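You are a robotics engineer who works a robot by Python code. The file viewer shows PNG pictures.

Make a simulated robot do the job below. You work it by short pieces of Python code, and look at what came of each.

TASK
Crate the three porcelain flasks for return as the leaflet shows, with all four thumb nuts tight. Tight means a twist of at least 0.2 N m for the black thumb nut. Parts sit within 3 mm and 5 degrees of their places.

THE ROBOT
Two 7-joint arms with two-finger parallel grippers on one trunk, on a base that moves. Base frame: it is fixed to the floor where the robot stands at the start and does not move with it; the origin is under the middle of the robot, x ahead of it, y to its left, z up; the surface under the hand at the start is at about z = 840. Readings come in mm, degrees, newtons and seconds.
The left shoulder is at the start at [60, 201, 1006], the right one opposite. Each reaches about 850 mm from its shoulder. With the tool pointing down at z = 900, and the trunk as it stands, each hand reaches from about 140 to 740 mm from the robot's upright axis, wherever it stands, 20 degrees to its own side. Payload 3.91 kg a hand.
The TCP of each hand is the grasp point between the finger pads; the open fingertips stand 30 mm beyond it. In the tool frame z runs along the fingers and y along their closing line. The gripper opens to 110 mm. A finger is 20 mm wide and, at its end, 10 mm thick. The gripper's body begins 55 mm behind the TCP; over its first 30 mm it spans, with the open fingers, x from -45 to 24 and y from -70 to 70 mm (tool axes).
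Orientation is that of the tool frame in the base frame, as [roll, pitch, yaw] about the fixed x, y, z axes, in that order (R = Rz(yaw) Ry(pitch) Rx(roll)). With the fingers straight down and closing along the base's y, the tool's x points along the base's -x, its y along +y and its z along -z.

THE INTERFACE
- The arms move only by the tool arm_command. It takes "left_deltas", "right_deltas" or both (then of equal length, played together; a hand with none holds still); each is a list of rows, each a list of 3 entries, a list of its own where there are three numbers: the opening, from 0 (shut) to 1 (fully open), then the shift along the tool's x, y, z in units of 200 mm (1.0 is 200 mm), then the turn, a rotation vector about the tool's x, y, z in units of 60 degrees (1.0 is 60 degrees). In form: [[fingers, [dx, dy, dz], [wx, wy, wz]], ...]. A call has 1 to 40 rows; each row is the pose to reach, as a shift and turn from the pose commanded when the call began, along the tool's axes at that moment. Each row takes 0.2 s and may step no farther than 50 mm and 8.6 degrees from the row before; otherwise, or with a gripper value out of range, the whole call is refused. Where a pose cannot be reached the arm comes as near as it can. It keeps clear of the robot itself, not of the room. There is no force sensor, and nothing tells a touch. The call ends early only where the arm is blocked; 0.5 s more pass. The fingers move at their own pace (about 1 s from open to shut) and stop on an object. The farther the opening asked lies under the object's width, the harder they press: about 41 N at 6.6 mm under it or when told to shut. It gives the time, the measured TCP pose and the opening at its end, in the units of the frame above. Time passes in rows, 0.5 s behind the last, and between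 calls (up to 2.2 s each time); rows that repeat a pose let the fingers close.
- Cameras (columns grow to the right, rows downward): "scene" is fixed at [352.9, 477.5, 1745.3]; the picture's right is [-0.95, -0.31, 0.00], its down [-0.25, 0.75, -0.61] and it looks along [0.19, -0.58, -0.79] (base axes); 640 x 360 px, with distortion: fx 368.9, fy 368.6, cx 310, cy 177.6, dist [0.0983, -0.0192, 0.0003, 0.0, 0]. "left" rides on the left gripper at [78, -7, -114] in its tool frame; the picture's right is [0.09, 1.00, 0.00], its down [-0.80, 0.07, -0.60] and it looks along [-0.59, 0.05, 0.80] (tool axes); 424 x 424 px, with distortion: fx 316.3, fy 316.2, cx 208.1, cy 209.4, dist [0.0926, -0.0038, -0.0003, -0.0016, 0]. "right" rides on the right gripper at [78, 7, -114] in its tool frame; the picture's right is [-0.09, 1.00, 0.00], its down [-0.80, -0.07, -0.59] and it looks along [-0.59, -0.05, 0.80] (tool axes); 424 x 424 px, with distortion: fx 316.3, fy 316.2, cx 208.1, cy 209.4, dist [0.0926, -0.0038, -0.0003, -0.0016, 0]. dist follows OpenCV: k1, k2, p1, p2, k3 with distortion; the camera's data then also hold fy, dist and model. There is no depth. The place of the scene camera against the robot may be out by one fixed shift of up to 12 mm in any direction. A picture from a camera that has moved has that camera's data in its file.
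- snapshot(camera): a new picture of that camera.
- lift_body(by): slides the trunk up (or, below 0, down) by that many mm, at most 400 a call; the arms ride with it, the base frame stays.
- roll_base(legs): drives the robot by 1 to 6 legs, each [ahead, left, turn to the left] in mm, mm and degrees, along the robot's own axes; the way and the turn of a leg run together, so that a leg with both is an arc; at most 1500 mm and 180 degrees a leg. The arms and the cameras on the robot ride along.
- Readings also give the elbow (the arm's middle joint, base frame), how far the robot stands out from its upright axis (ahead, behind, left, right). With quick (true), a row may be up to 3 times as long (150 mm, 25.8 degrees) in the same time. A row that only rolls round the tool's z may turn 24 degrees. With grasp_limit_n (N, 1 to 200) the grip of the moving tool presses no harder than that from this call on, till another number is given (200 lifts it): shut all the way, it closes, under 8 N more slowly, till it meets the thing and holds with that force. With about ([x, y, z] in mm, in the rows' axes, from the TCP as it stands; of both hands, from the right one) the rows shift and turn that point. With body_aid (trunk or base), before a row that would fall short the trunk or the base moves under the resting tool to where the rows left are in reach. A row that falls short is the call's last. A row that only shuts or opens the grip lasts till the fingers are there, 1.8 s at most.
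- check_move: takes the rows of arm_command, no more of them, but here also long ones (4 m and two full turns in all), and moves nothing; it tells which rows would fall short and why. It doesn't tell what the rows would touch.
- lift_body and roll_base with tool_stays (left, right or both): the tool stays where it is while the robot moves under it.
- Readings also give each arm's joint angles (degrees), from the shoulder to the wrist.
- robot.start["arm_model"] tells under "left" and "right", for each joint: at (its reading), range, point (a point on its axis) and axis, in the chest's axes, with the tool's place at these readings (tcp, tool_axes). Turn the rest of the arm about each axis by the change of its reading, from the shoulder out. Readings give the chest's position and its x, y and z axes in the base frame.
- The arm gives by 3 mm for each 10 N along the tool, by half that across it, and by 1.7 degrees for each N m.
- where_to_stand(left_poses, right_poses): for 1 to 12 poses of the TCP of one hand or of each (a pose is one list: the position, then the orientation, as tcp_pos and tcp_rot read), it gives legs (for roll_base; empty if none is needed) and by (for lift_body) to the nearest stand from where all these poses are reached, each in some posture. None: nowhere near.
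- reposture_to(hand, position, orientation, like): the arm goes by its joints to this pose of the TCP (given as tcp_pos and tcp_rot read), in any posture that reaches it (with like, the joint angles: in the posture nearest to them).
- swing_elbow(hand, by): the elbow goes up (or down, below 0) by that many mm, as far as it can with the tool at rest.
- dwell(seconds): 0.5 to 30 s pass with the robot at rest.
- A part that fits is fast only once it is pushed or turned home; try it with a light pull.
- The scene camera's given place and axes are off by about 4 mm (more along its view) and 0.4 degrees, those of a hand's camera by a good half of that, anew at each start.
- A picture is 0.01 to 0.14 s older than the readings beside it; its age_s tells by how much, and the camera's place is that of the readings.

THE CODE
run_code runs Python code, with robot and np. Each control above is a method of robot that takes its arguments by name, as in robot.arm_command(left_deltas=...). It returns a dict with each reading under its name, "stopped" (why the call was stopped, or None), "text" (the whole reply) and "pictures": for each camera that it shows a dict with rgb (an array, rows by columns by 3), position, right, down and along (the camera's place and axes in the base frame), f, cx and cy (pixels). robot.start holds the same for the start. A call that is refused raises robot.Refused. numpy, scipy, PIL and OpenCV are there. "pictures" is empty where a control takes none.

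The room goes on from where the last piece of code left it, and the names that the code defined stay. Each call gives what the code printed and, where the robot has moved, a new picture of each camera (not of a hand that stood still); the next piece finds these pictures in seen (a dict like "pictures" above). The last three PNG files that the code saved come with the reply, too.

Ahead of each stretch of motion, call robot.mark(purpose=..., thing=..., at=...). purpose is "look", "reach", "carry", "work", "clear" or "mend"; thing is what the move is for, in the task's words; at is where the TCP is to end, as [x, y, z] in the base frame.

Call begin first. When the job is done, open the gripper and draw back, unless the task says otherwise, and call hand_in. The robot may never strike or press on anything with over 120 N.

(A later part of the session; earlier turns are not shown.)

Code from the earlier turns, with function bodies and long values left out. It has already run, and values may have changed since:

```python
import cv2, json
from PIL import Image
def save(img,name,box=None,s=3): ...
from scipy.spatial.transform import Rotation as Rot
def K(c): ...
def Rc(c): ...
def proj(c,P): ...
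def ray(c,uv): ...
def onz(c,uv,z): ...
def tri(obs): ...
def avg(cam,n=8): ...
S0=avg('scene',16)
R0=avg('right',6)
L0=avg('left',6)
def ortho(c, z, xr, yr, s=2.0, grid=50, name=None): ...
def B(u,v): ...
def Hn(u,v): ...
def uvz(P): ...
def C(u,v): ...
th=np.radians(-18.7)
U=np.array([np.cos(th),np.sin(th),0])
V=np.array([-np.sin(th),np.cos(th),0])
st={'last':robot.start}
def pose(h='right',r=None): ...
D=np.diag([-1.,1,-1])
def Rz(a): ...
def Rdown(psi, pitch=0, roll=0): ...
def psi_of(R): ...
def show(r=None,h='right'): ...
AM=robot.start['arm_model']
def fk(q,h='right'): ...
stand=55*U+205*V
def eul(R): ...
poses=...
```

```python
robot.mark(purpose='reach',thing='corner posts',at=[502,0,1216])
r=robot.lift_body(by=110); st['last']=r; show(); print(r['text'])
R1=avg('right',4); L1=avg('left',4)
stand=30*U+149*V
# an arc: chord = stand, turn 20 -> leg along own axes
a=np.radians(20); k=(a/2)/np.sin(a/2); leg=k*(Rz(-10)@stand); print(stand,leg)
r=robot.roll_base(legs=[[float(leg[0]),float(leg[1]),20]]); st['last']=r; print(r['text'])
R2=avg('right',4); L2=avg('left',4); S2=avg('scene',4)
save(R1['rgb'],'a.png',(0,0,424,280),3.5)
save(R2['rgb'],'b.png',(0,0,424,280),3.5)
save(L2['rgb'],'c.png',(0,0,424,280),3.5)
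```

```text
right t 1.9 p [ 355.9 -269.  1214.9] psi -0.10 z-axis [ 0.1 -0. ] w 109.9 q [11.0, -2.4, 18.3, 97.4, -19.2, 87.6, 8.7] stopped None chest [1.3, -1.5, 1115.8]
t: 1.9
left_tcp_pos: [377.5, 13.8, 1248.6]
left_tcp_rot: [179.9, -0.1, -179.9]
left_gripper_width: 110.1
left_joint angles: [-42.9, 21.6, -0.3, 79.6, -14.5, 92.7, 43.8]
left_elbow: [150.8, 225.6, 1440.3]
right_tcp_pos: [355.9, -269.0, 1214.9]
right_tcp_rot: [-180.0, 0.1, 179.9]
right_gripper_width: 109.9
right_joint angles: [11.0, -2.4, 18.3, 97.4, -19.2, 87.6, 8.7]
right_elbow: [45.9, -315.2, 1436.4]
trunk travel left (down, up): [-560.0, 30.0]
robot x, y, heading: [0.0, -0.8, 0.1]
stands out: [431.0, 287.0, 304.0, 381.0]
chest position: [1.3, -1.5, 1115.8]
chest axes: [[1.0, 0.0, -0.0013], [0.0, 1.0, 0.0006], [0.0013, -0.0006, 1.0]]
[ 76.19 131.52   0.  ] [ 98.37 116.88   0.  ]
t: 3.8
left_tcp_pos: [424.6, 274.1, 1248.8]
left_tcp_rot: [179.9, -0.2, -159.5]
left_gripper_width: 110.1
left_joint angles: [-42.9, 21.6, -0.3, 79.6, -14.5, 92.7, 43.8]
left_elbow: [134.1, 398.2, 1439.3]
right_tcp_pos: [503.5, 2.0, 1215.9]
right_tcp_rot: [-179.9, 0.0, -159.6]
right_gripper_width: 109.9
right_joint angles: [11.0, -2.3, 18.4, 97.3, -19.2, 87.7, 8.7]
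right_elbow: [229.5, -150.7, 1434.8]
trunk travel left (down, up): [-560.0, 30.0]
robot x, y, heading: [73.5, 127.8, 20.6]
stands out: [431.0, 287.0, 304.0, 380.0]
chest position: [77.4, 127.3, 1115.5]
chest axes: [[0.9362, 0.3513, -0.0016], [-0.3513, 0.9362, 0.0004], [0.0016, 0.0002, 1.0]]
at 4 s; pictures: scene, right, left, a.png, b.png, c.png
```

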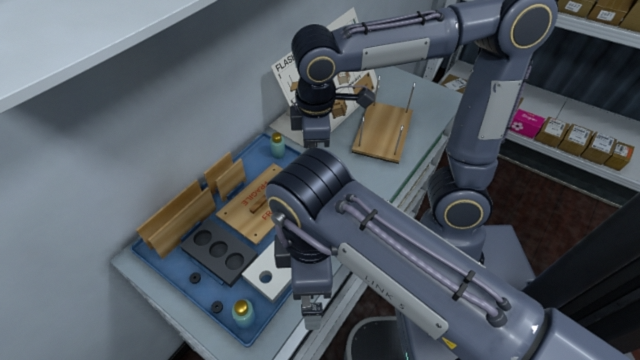

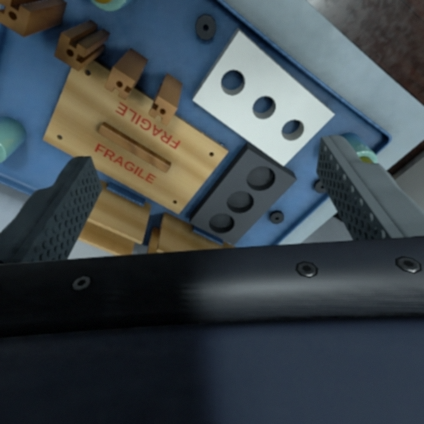

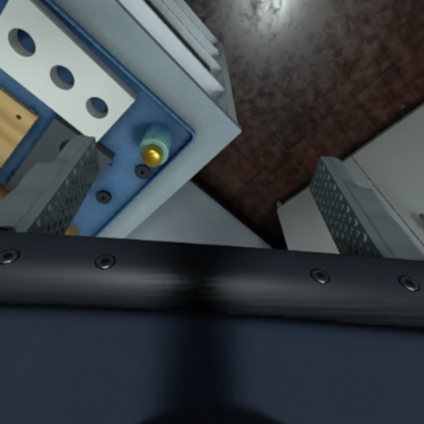

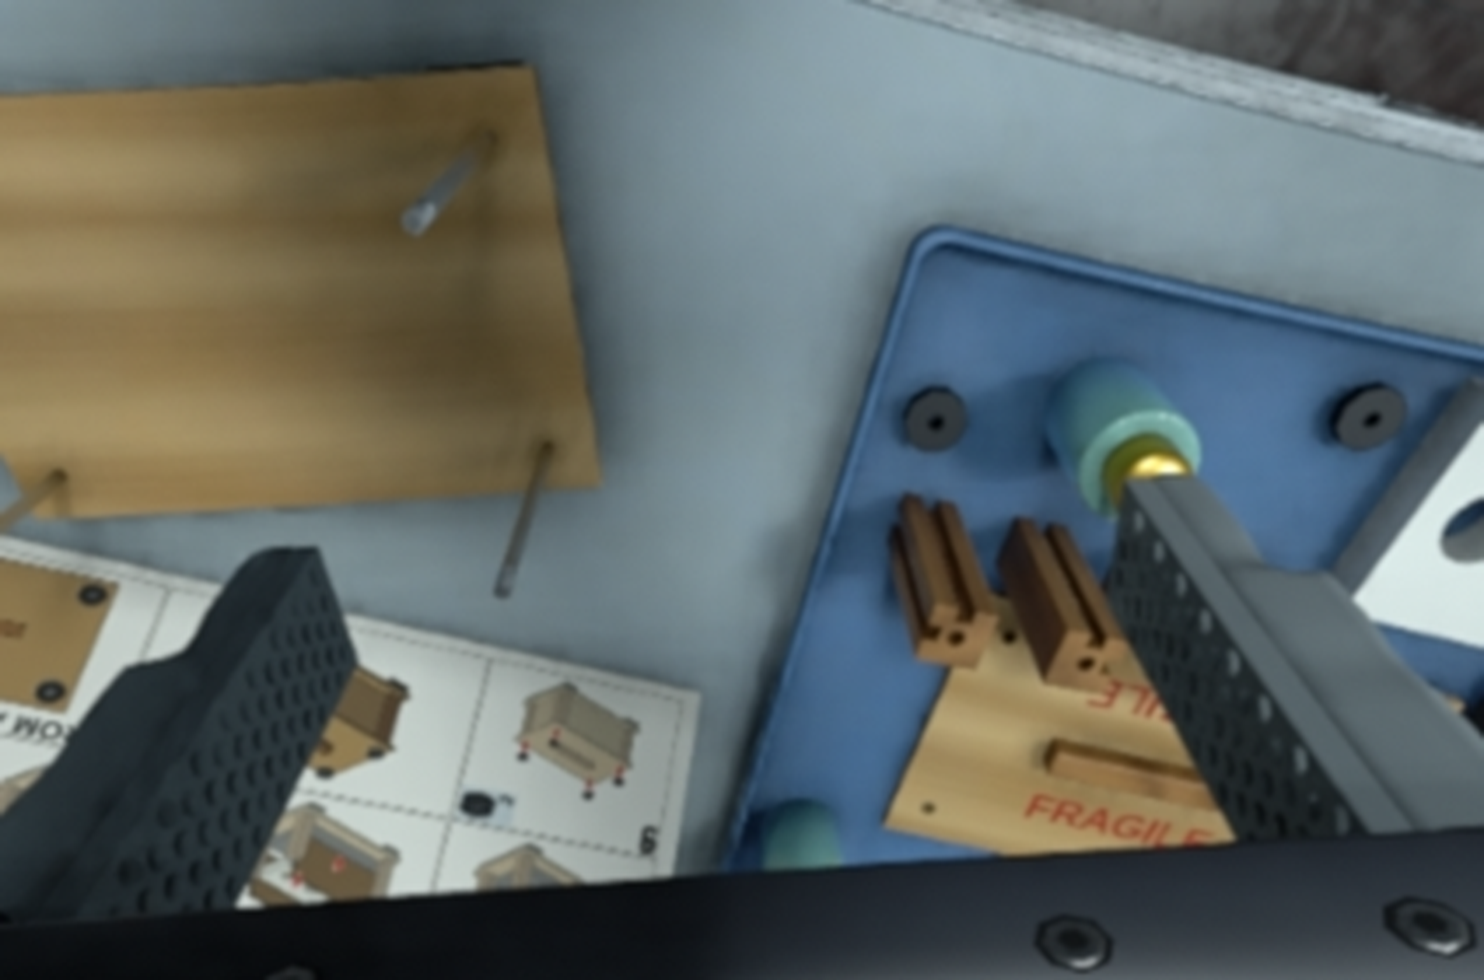

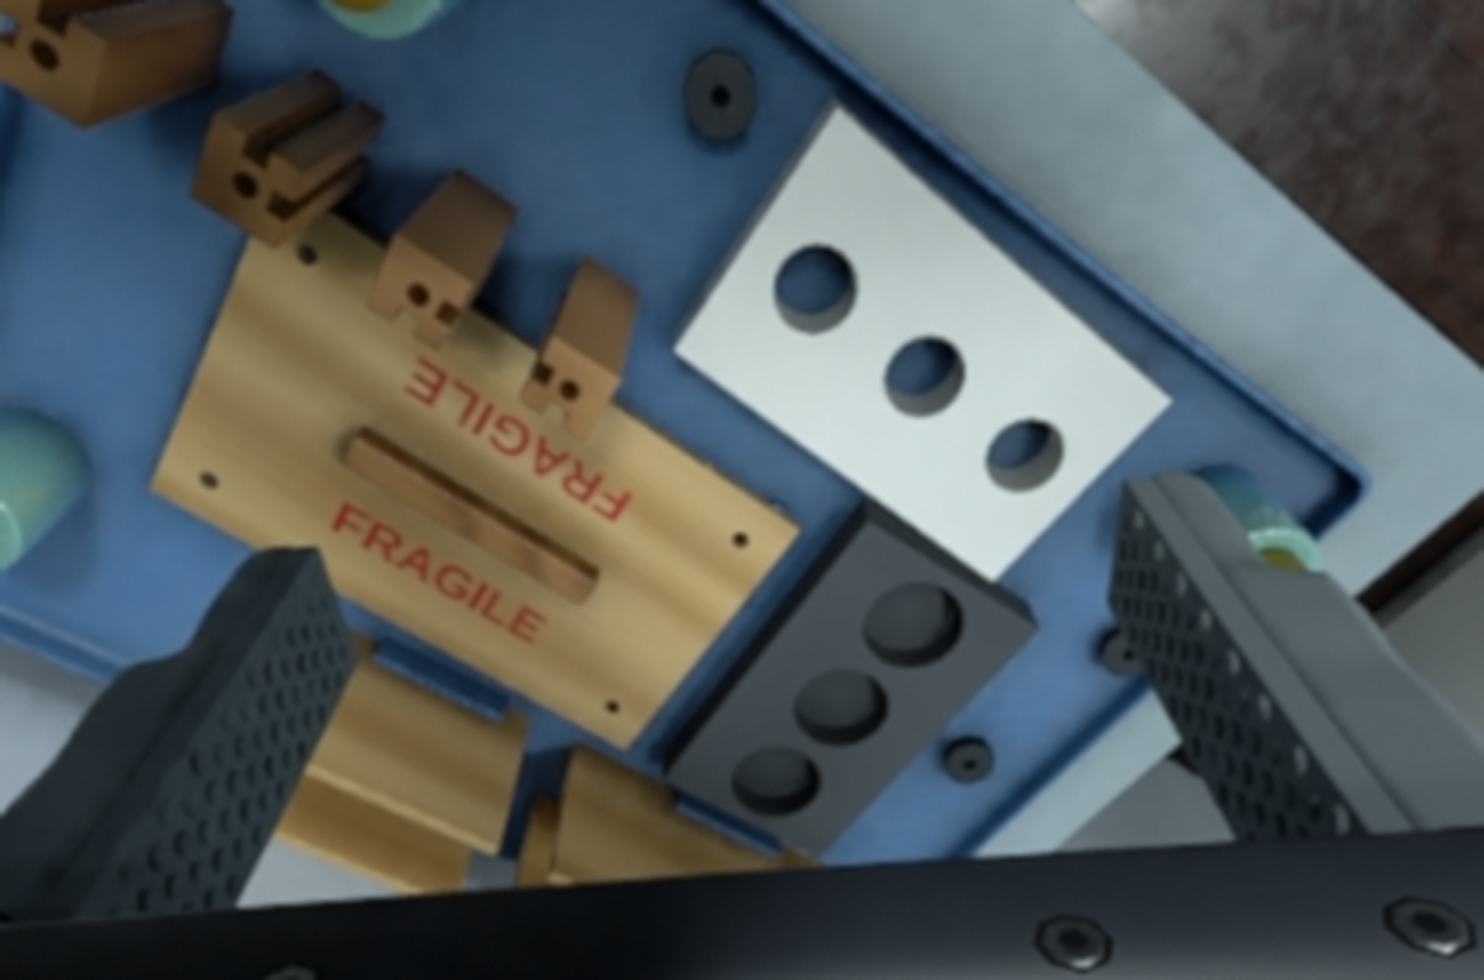

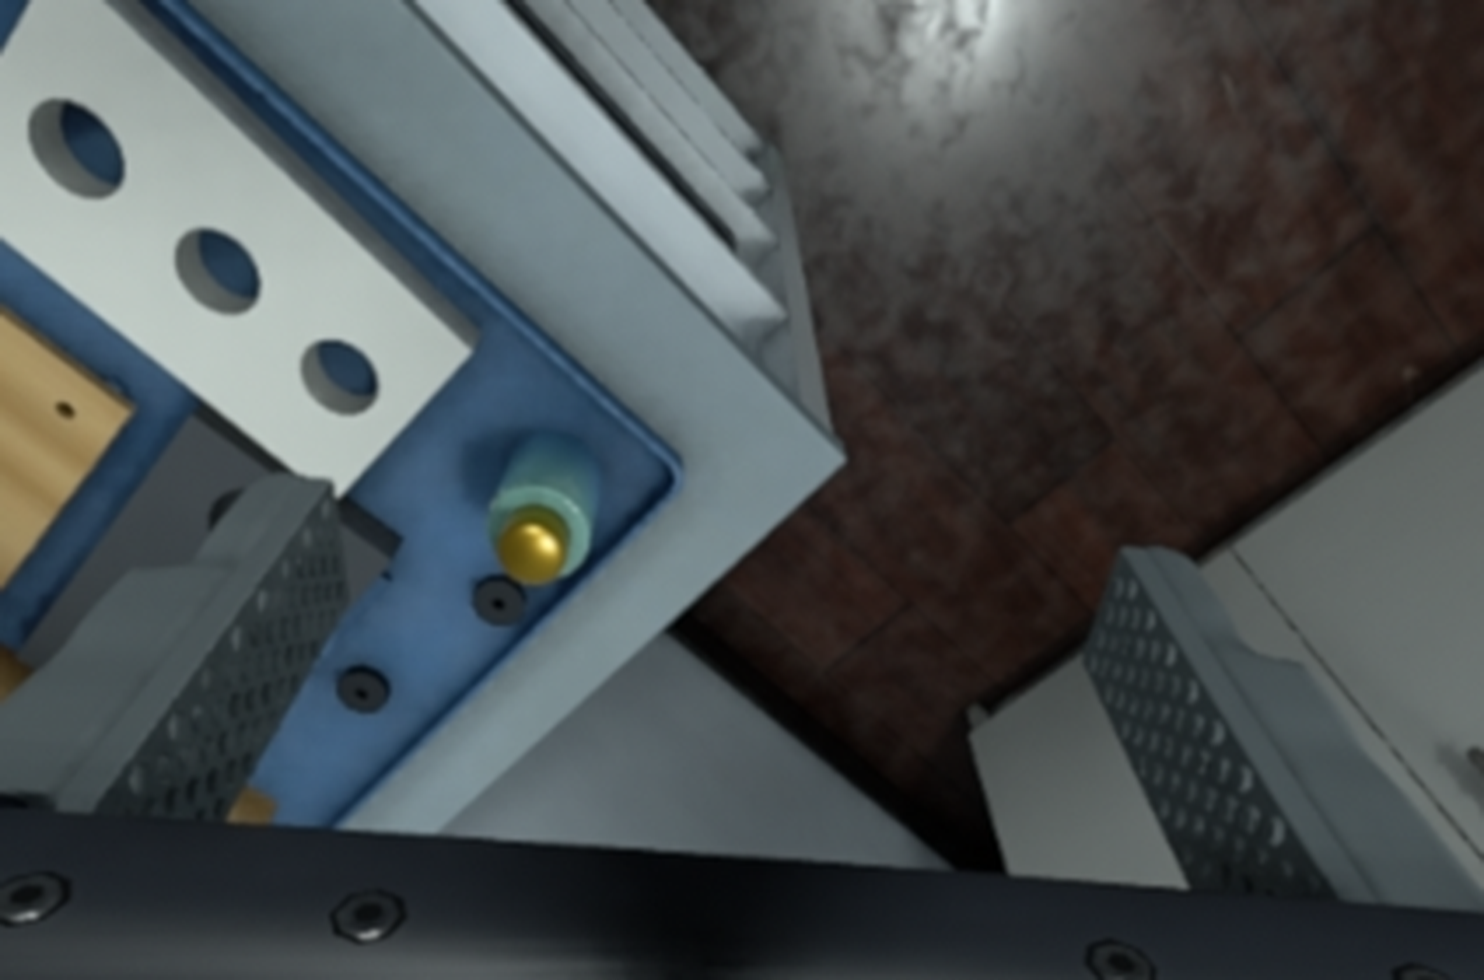

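```python
def mount(c,p,R): return R.T@(c['position']-p), np.degrees(Rot.from_matrix(R.T@Rc(c).T).as_rotvec())
for h,c0,c2 in (('right',R0,R2),('left',L0,L2)):
    print(h,mount(c0,*pose(h,robot.start)),mount(c2,*pose(h)))
print(mount(R1,np.array([355.9,-269,1214.9]),Rot.from_euler('xyz',[-180,.1,179.9],degrees=True).as_matrix()))
print(mount(L1,np.array([377.5,13.8,1248.6]),Rot.from_euler('xyz',[179.9,-.1,-179.9],degrees=True).as_matrix()))
s=robot.snapshot(camera='right'); print(s.keys()); print(s['text'])
print('cabinet floor line',onz(L2,[Hn(1200,555),Hn(1484,340),Hn(975,715)],0))
save(S2['rgb'],'a.png',(330,60,450,180),9)
ortho(R2,943,(470,630),(-230,10),6,grid=20,name='b.png')
ortho(R2,865,(440,860),(-260,300),2.7,name='c.png');
```

```text
right (array([  79.51,    7.56, -114.98]), array([-27.37, -30.1 ,  91.43])) (array([  77.96,    7.35, -113.31]), array([-27.69, -29.96,  91.61]))
left (array([  75.31,   -3.97, -114.57]), array([-29.53, -27.04,  81.92])) (array([  75.4 ,   -7.09, -114.55]), array([-29.57, -26.94,  81.75]))
(array([  77.01,    6.67, -115.13]), array([-27.53, -30.07,  91.61]))
(array([  75.91,   -5.47, -114.98]), array([-29.49, -26.97,  81.94]))
dict_keys(['stopped', 'text', 'taken', 'pictures'])
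taken
cabinet floor line [[ 715.9  1121.01    0.  ]
 [ 362.34 1228.33    0.  ]
 [1067.91  996.11    0.  ]]
at 4 s; pictures: a.png, b.png, c.png
```

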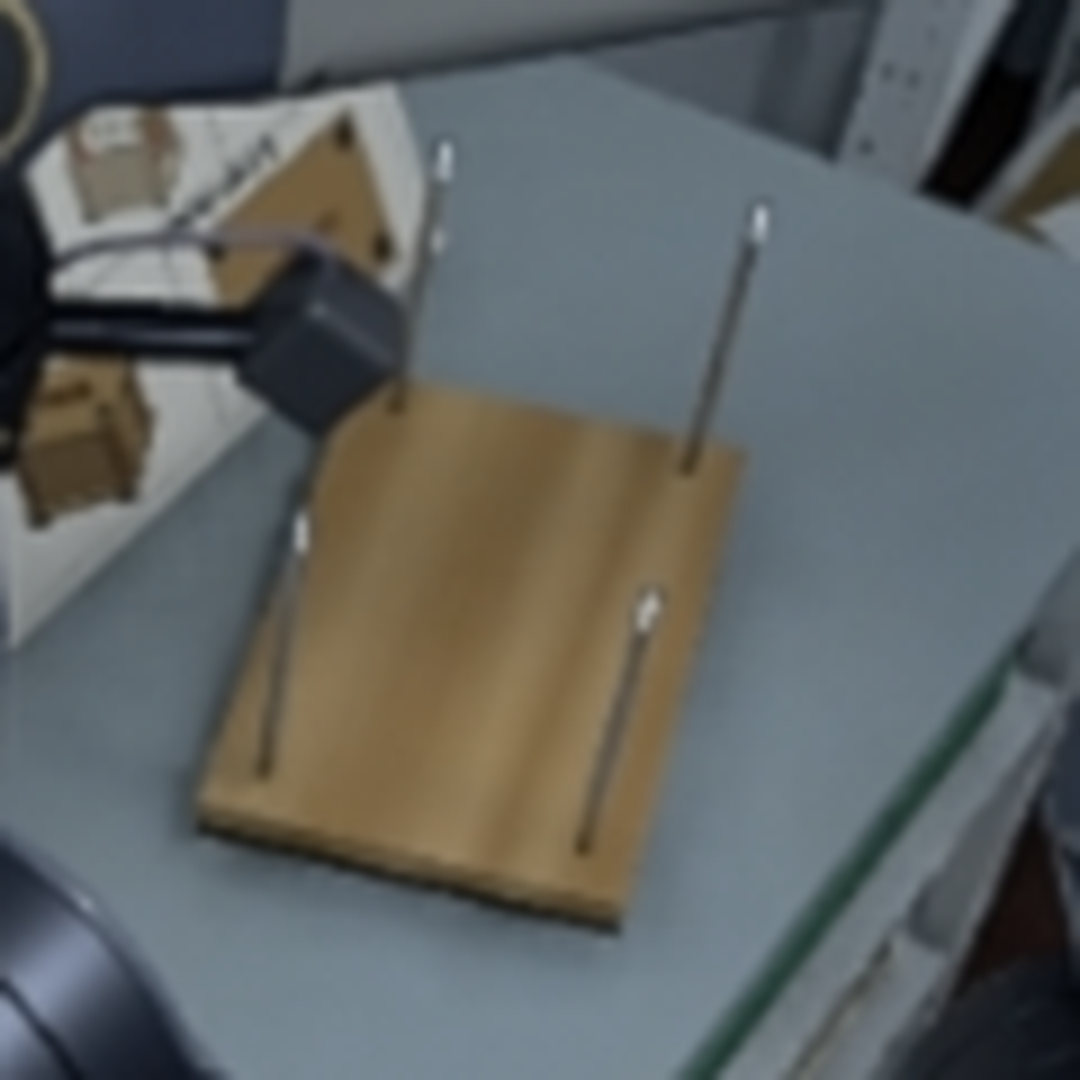

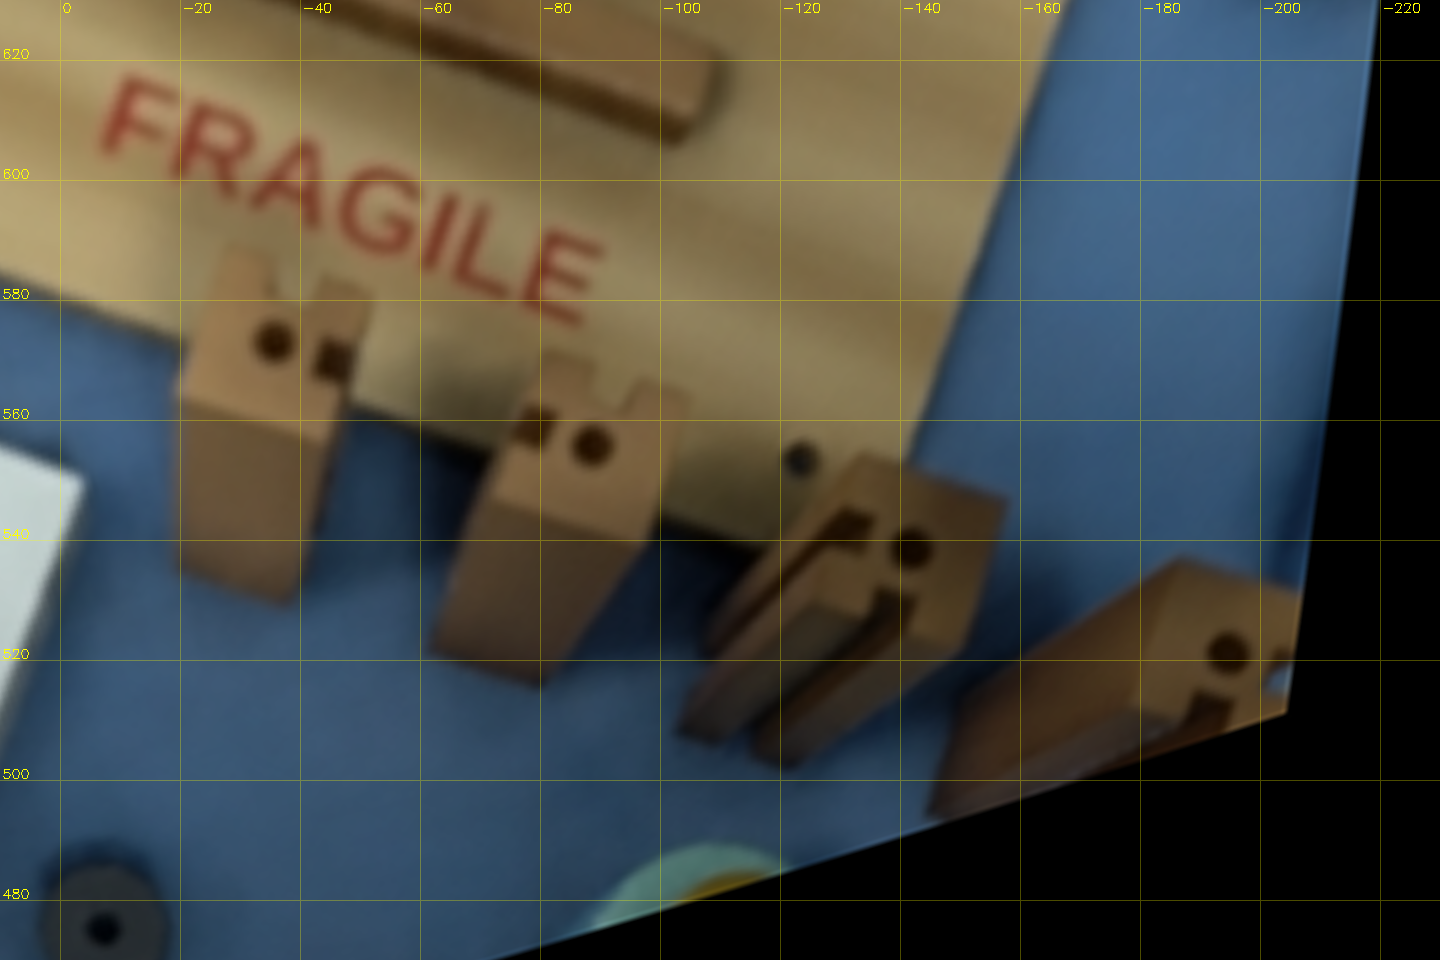

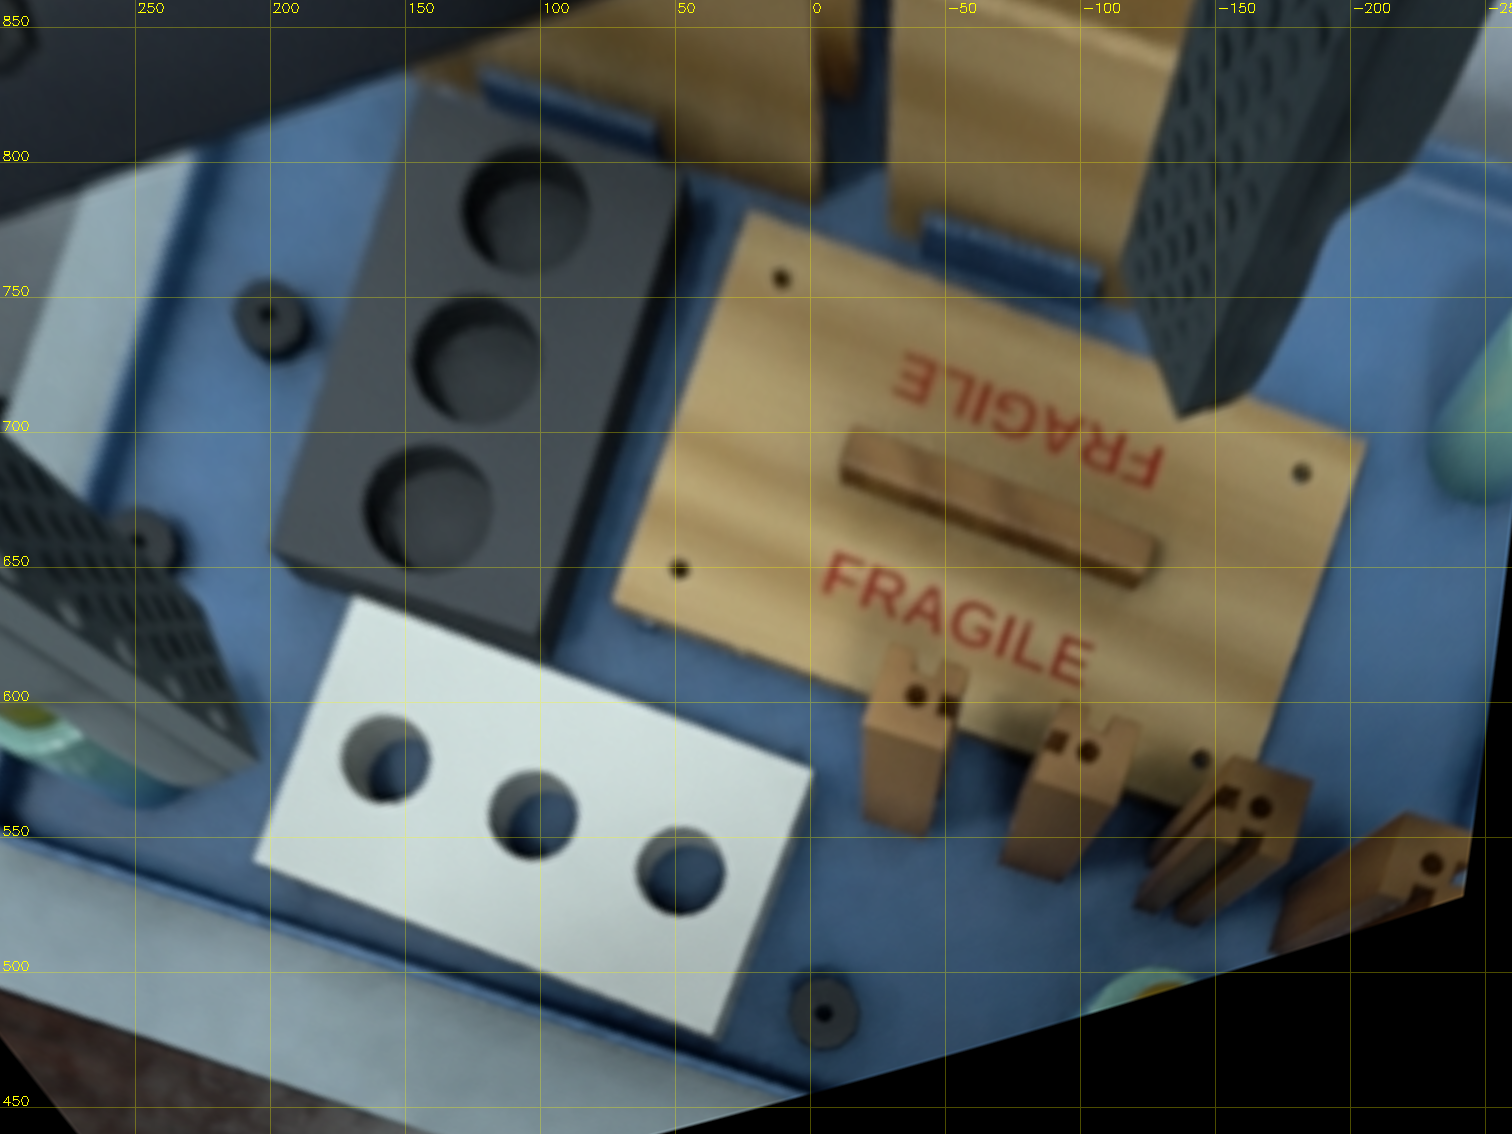

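```python
def params(p,R):
    a=Rot.from_matrix(R@D).as_euler('ZYX',degrees=True)
    return np.r_[p,a[0],-a[1],a[2]]
def path(x0,wps,blend=40,v=42,w=7.5,ease=True):
    # x = [x,y,z,psi,pitch,roll,width]
    P=[np.array(x0,float)]+[np.array(a,float) for a in wps]
    dense=[P[0]]
    def met(d): return max(np.linalg.norm(d[:3])/v,np.linalg.norm(d[3:6])/w,abs(d[6])/40.)
    for i in range(1,len(P)):
        if i<len(P)-1:
            a=P[i]-P[i-1]; b=P[i+1]-P[i]; bl=blend[i-1] if hasattr(blend,'__len__') else blend
            fa=min(.5,bl/max(np.linalg.norm(a[:3]),1e-6)); fb=min(.5,bl/max(np.linalg.norm(b[:3]),1e-6))
            A=P[i]-a*fa; Bq=P[i]+b*fb; s0=dense[-1]
            dense+=[s0+(A-s0)*t for t in np.linspace(0,1,20)[1:]]
            dense+=[(1-t)**2*A+2*t*(1-t)*P[i]+t*t*Bq for t in np.linspace(0,1,20)[1:]]
        else:
            s0=dense[-1]; dense+=[s0+(P[i]-s0)*t for t in np.linspace(0,1,20)[1:]]
    dense=np.array(dense); s=np.r_[0,np.cumsum([met(d)+1e-9 for d in np.diff(dense,axis=0)])]
    L=s[-1]
    if ease and L>1.0:
        n=int(np.ceil(L+1.4)); wt=np.ones(n); wt[0]=.55; wt[-1]=.35
        if n>3: wt[-2]=.7
    else:
        n=max(1,int(np.ceil(L))); wt=np.ones(n)
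    ss=np.cumsum(wt)/wt.sum()*L
    return np.stack([np.interp(ss,s,dense[:,k]) for k in range(7)],1)
def rows_of(X,p0,R0):
    out=[]
    for x in X:
        R=Rdown(*x[3:6]); rv=np.degrees(Rot.from_matrix(R0.T@R).as_rotvec())/60
        out.append([float(np.clip(x[6]/110,0,1)),[float(a) for a in R0.T@(x[:3]-p0)/200],[float(a) for a in rv]])
    return out
st['w']={'left':110.,'right':110.}
def plan(wps,h='right',p0R0=None,**k):
    p0,R0_=p0R0 or pose(h); x0=np.r_[params(p0,R0_),st['w'][h]]
    X=path(x0,wps,**k); return X,rows_of(X,p0,R0_)
ch=onz(S2,[(330+264/9-.5,60+775/9-.5),(330+583/9-.5,60+850/9-.5),(330+687/9-.5,60+470/9-.5),(330+397/9-.5,60+408/9-.5)],858); print(ch)
# leaflet view
Rl=Rdown(-18.7,30); cam=395*U-290*V+np.array([0,0,1235]); tcp=cam-Rl@np.array([78,7,-114]); print(tcp,uvz(tcp))
XR,rr=plan([[*tcp,-18.7,30,0,110]])
XL,rl=plan([[270,560,1235,55,0,0,110]],'left')
n=max(len(rr),len(rl)); rr+= [rr[-1]]*(n-len(rr)); rl+=[rl[-1]]*(n-len(rl)); print(n)
print(robot.check_move(left_deltas=rl,right_deltas=rr)['text'])
```

```text
[[ 457.3  -344.92  858.  ]
 [ 342.32 -344.73  858.  ]
 [ 340.56 -550.41  858.  ]
 [ 454.35 -551.55  858.  ]]
[ 396.9  -447.9  1175.27] [[ 519.55 -297.   1175.27]]
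13
every row is in reach
at 4 s; pictures: scene
```

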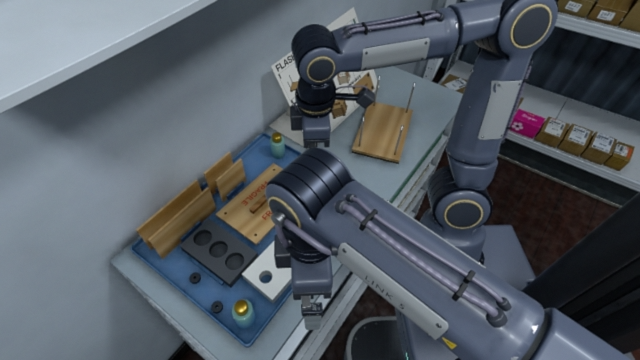

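```python
robot.mark(purpose='look',thing='leaflet and crate base',at=[float(a) for a in tcp])
r=robot.arm_command(left_deltas=rl,right_deltas=rr); st['last']=r; show(); show(h='left')
R3=avg('right',8); print(mount(R3,*pose()))
save(R3['rgb'][:270][::-1,::-1].copy(),'a.png',None,3.6)
```

```text
right t 6.9 p [ 395.1 -450.2 1175.9] psi -18.90 z-axis [27.14 -9.18] w 109.9 q [10.1, -19.8, -65.8, 91.0, -0.9, 54.8, -46.4] stopped None chest [75.0, 127.9, 1115.5]
left t 6.9 p [ 267.   560.2 1235.7] psi 55.00 z-axis [ 0.11 -0.2 ] w 110.1 q [-19.7, -7.3, -20.4, 93.9, -22.4, 92.5, 32.8] stopped None chest [75.0, 127.9, 1115.5]
(array([  77.48,    7.5 , -116.43]), array([-27.6 , -30.14,  91.46]))
at 7 s; pictures: scene, right, left, a.png
```

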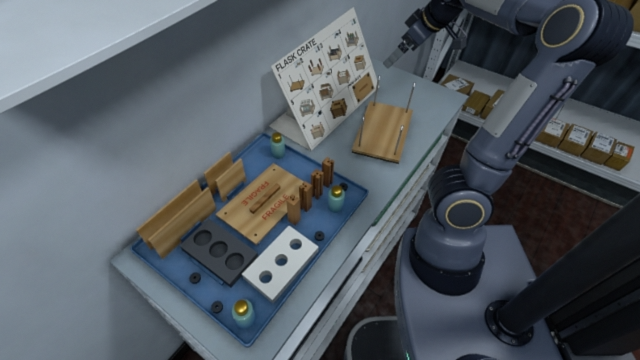

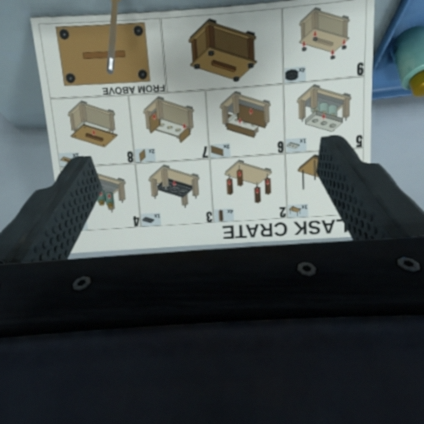

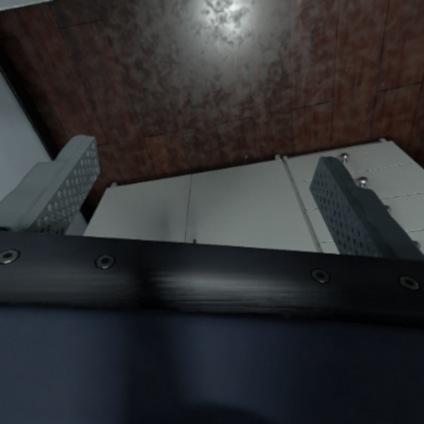

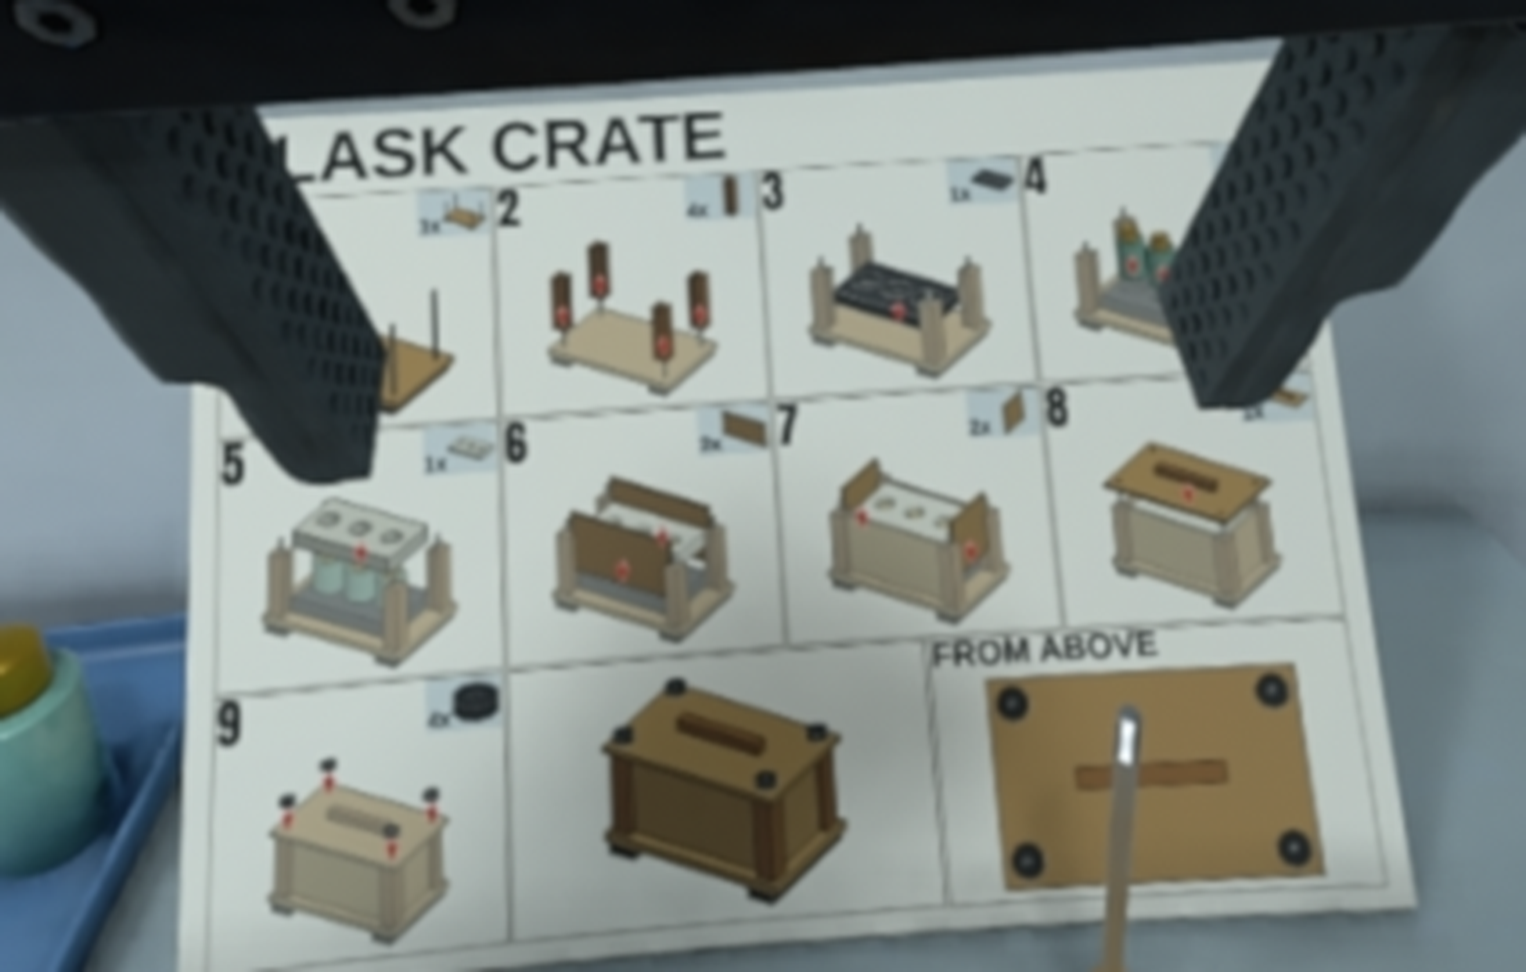

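```python
def go(wps,h='right',p0R0=None,check=True,extra=0,**k):
    lim={a:k.pop(a) for a in ('grasp_limit_n',) if a in k}
    X,rows=plan(wps,h,p0R0,**k); rows+=[rows[-1]]*extra
    assert len(rows)<=40,len(rows)
    if check:
        t=robot.check_move(**{h+'_deltas':rows})['text']
        if 'every row is in reach' not in t: print('CHECK:',t); raise RuntimeError('not in reach')
    r=robot.arm_command(**{h+'_deltas':rows},**lim); st['last']=r; st['w'][h]=X[-1][6]; st['cmd']=X[-1].copy(); show(h=h)
    if r['stopped']: print(r['text'])
    return r
robot.mark(purpose='look',thing='rods of the crate base',at=[376,-458,1160])
go([[376,-458,1160,0,0,0,110]])
R4=avg('right',8); print(mount(R4,*pose()))
save(R4['rgb'],'a.png',(0,0,424,280),3.5)
```

```text
right t 9.3 p [ 376.  -456.3 1159.8] psi 0.00 z-axis [ 0.2 -0.1] w 109.9 q [-31.8, -14.6, -101.7, 75.2, -20.2, 81.9, -52.9] stopped None chest [75.2, 127.7, 1115.5]
(array([  76.8 ,    6.9 , -115.08]), array([-27.61, -30.05,  91.46]))
at 9 s; pictures: scene, right, a.png
```

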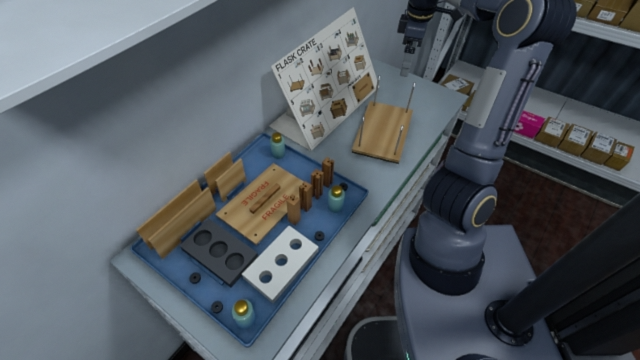

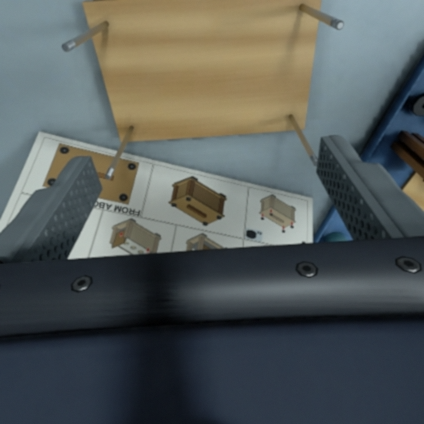

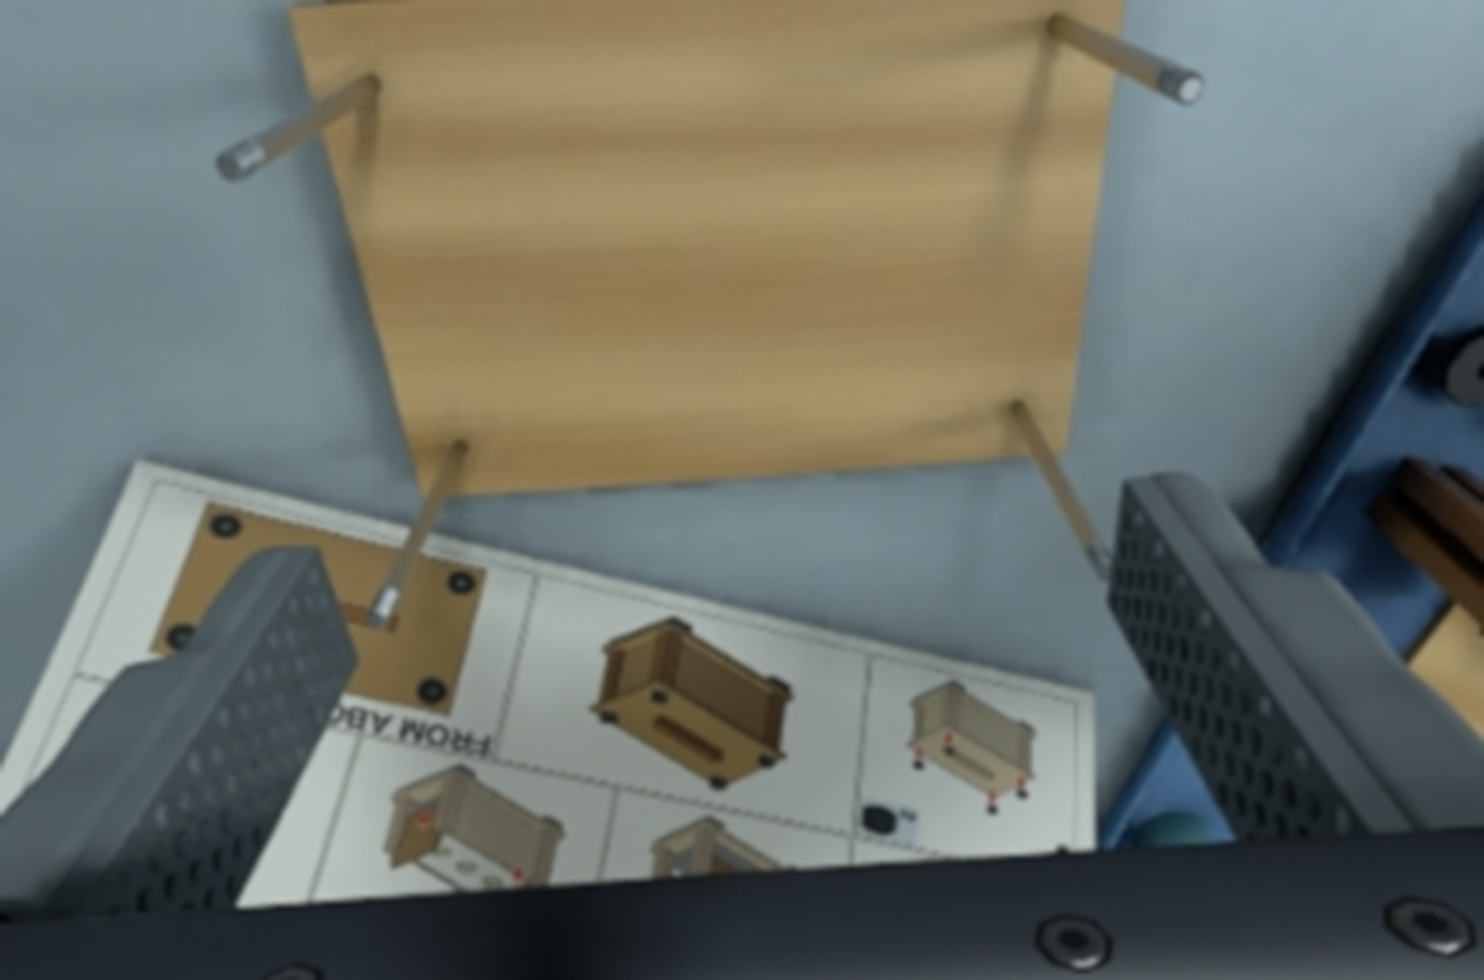

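```python
robot.mark(purpose='reach',thing='first corner post',at=[415,-375,1150])
go([[415,-375,1150,-85,0,0,110]])
R5=avg('right',8); print(mount(R5,*pose()))
save(R5['rgb'],'a.png',(0,0,424,280),3.5)
```

```text
right t 13.1 p [ 414.3 -376.4 1147.8] psi -84.50 z-axis [-0.4  -0.04] w 109.9 q [-24.4, 11.0, -110.6, 89.0, 8.5, 75.1, 19.6] stopped None chest [75.5, 128.1, 1115.0]
(array([  79.06,    5.49, -116.94]), array([-27.57, -30.16,  91.49]))
at 13 s; pictures: scene, right, a.png
```

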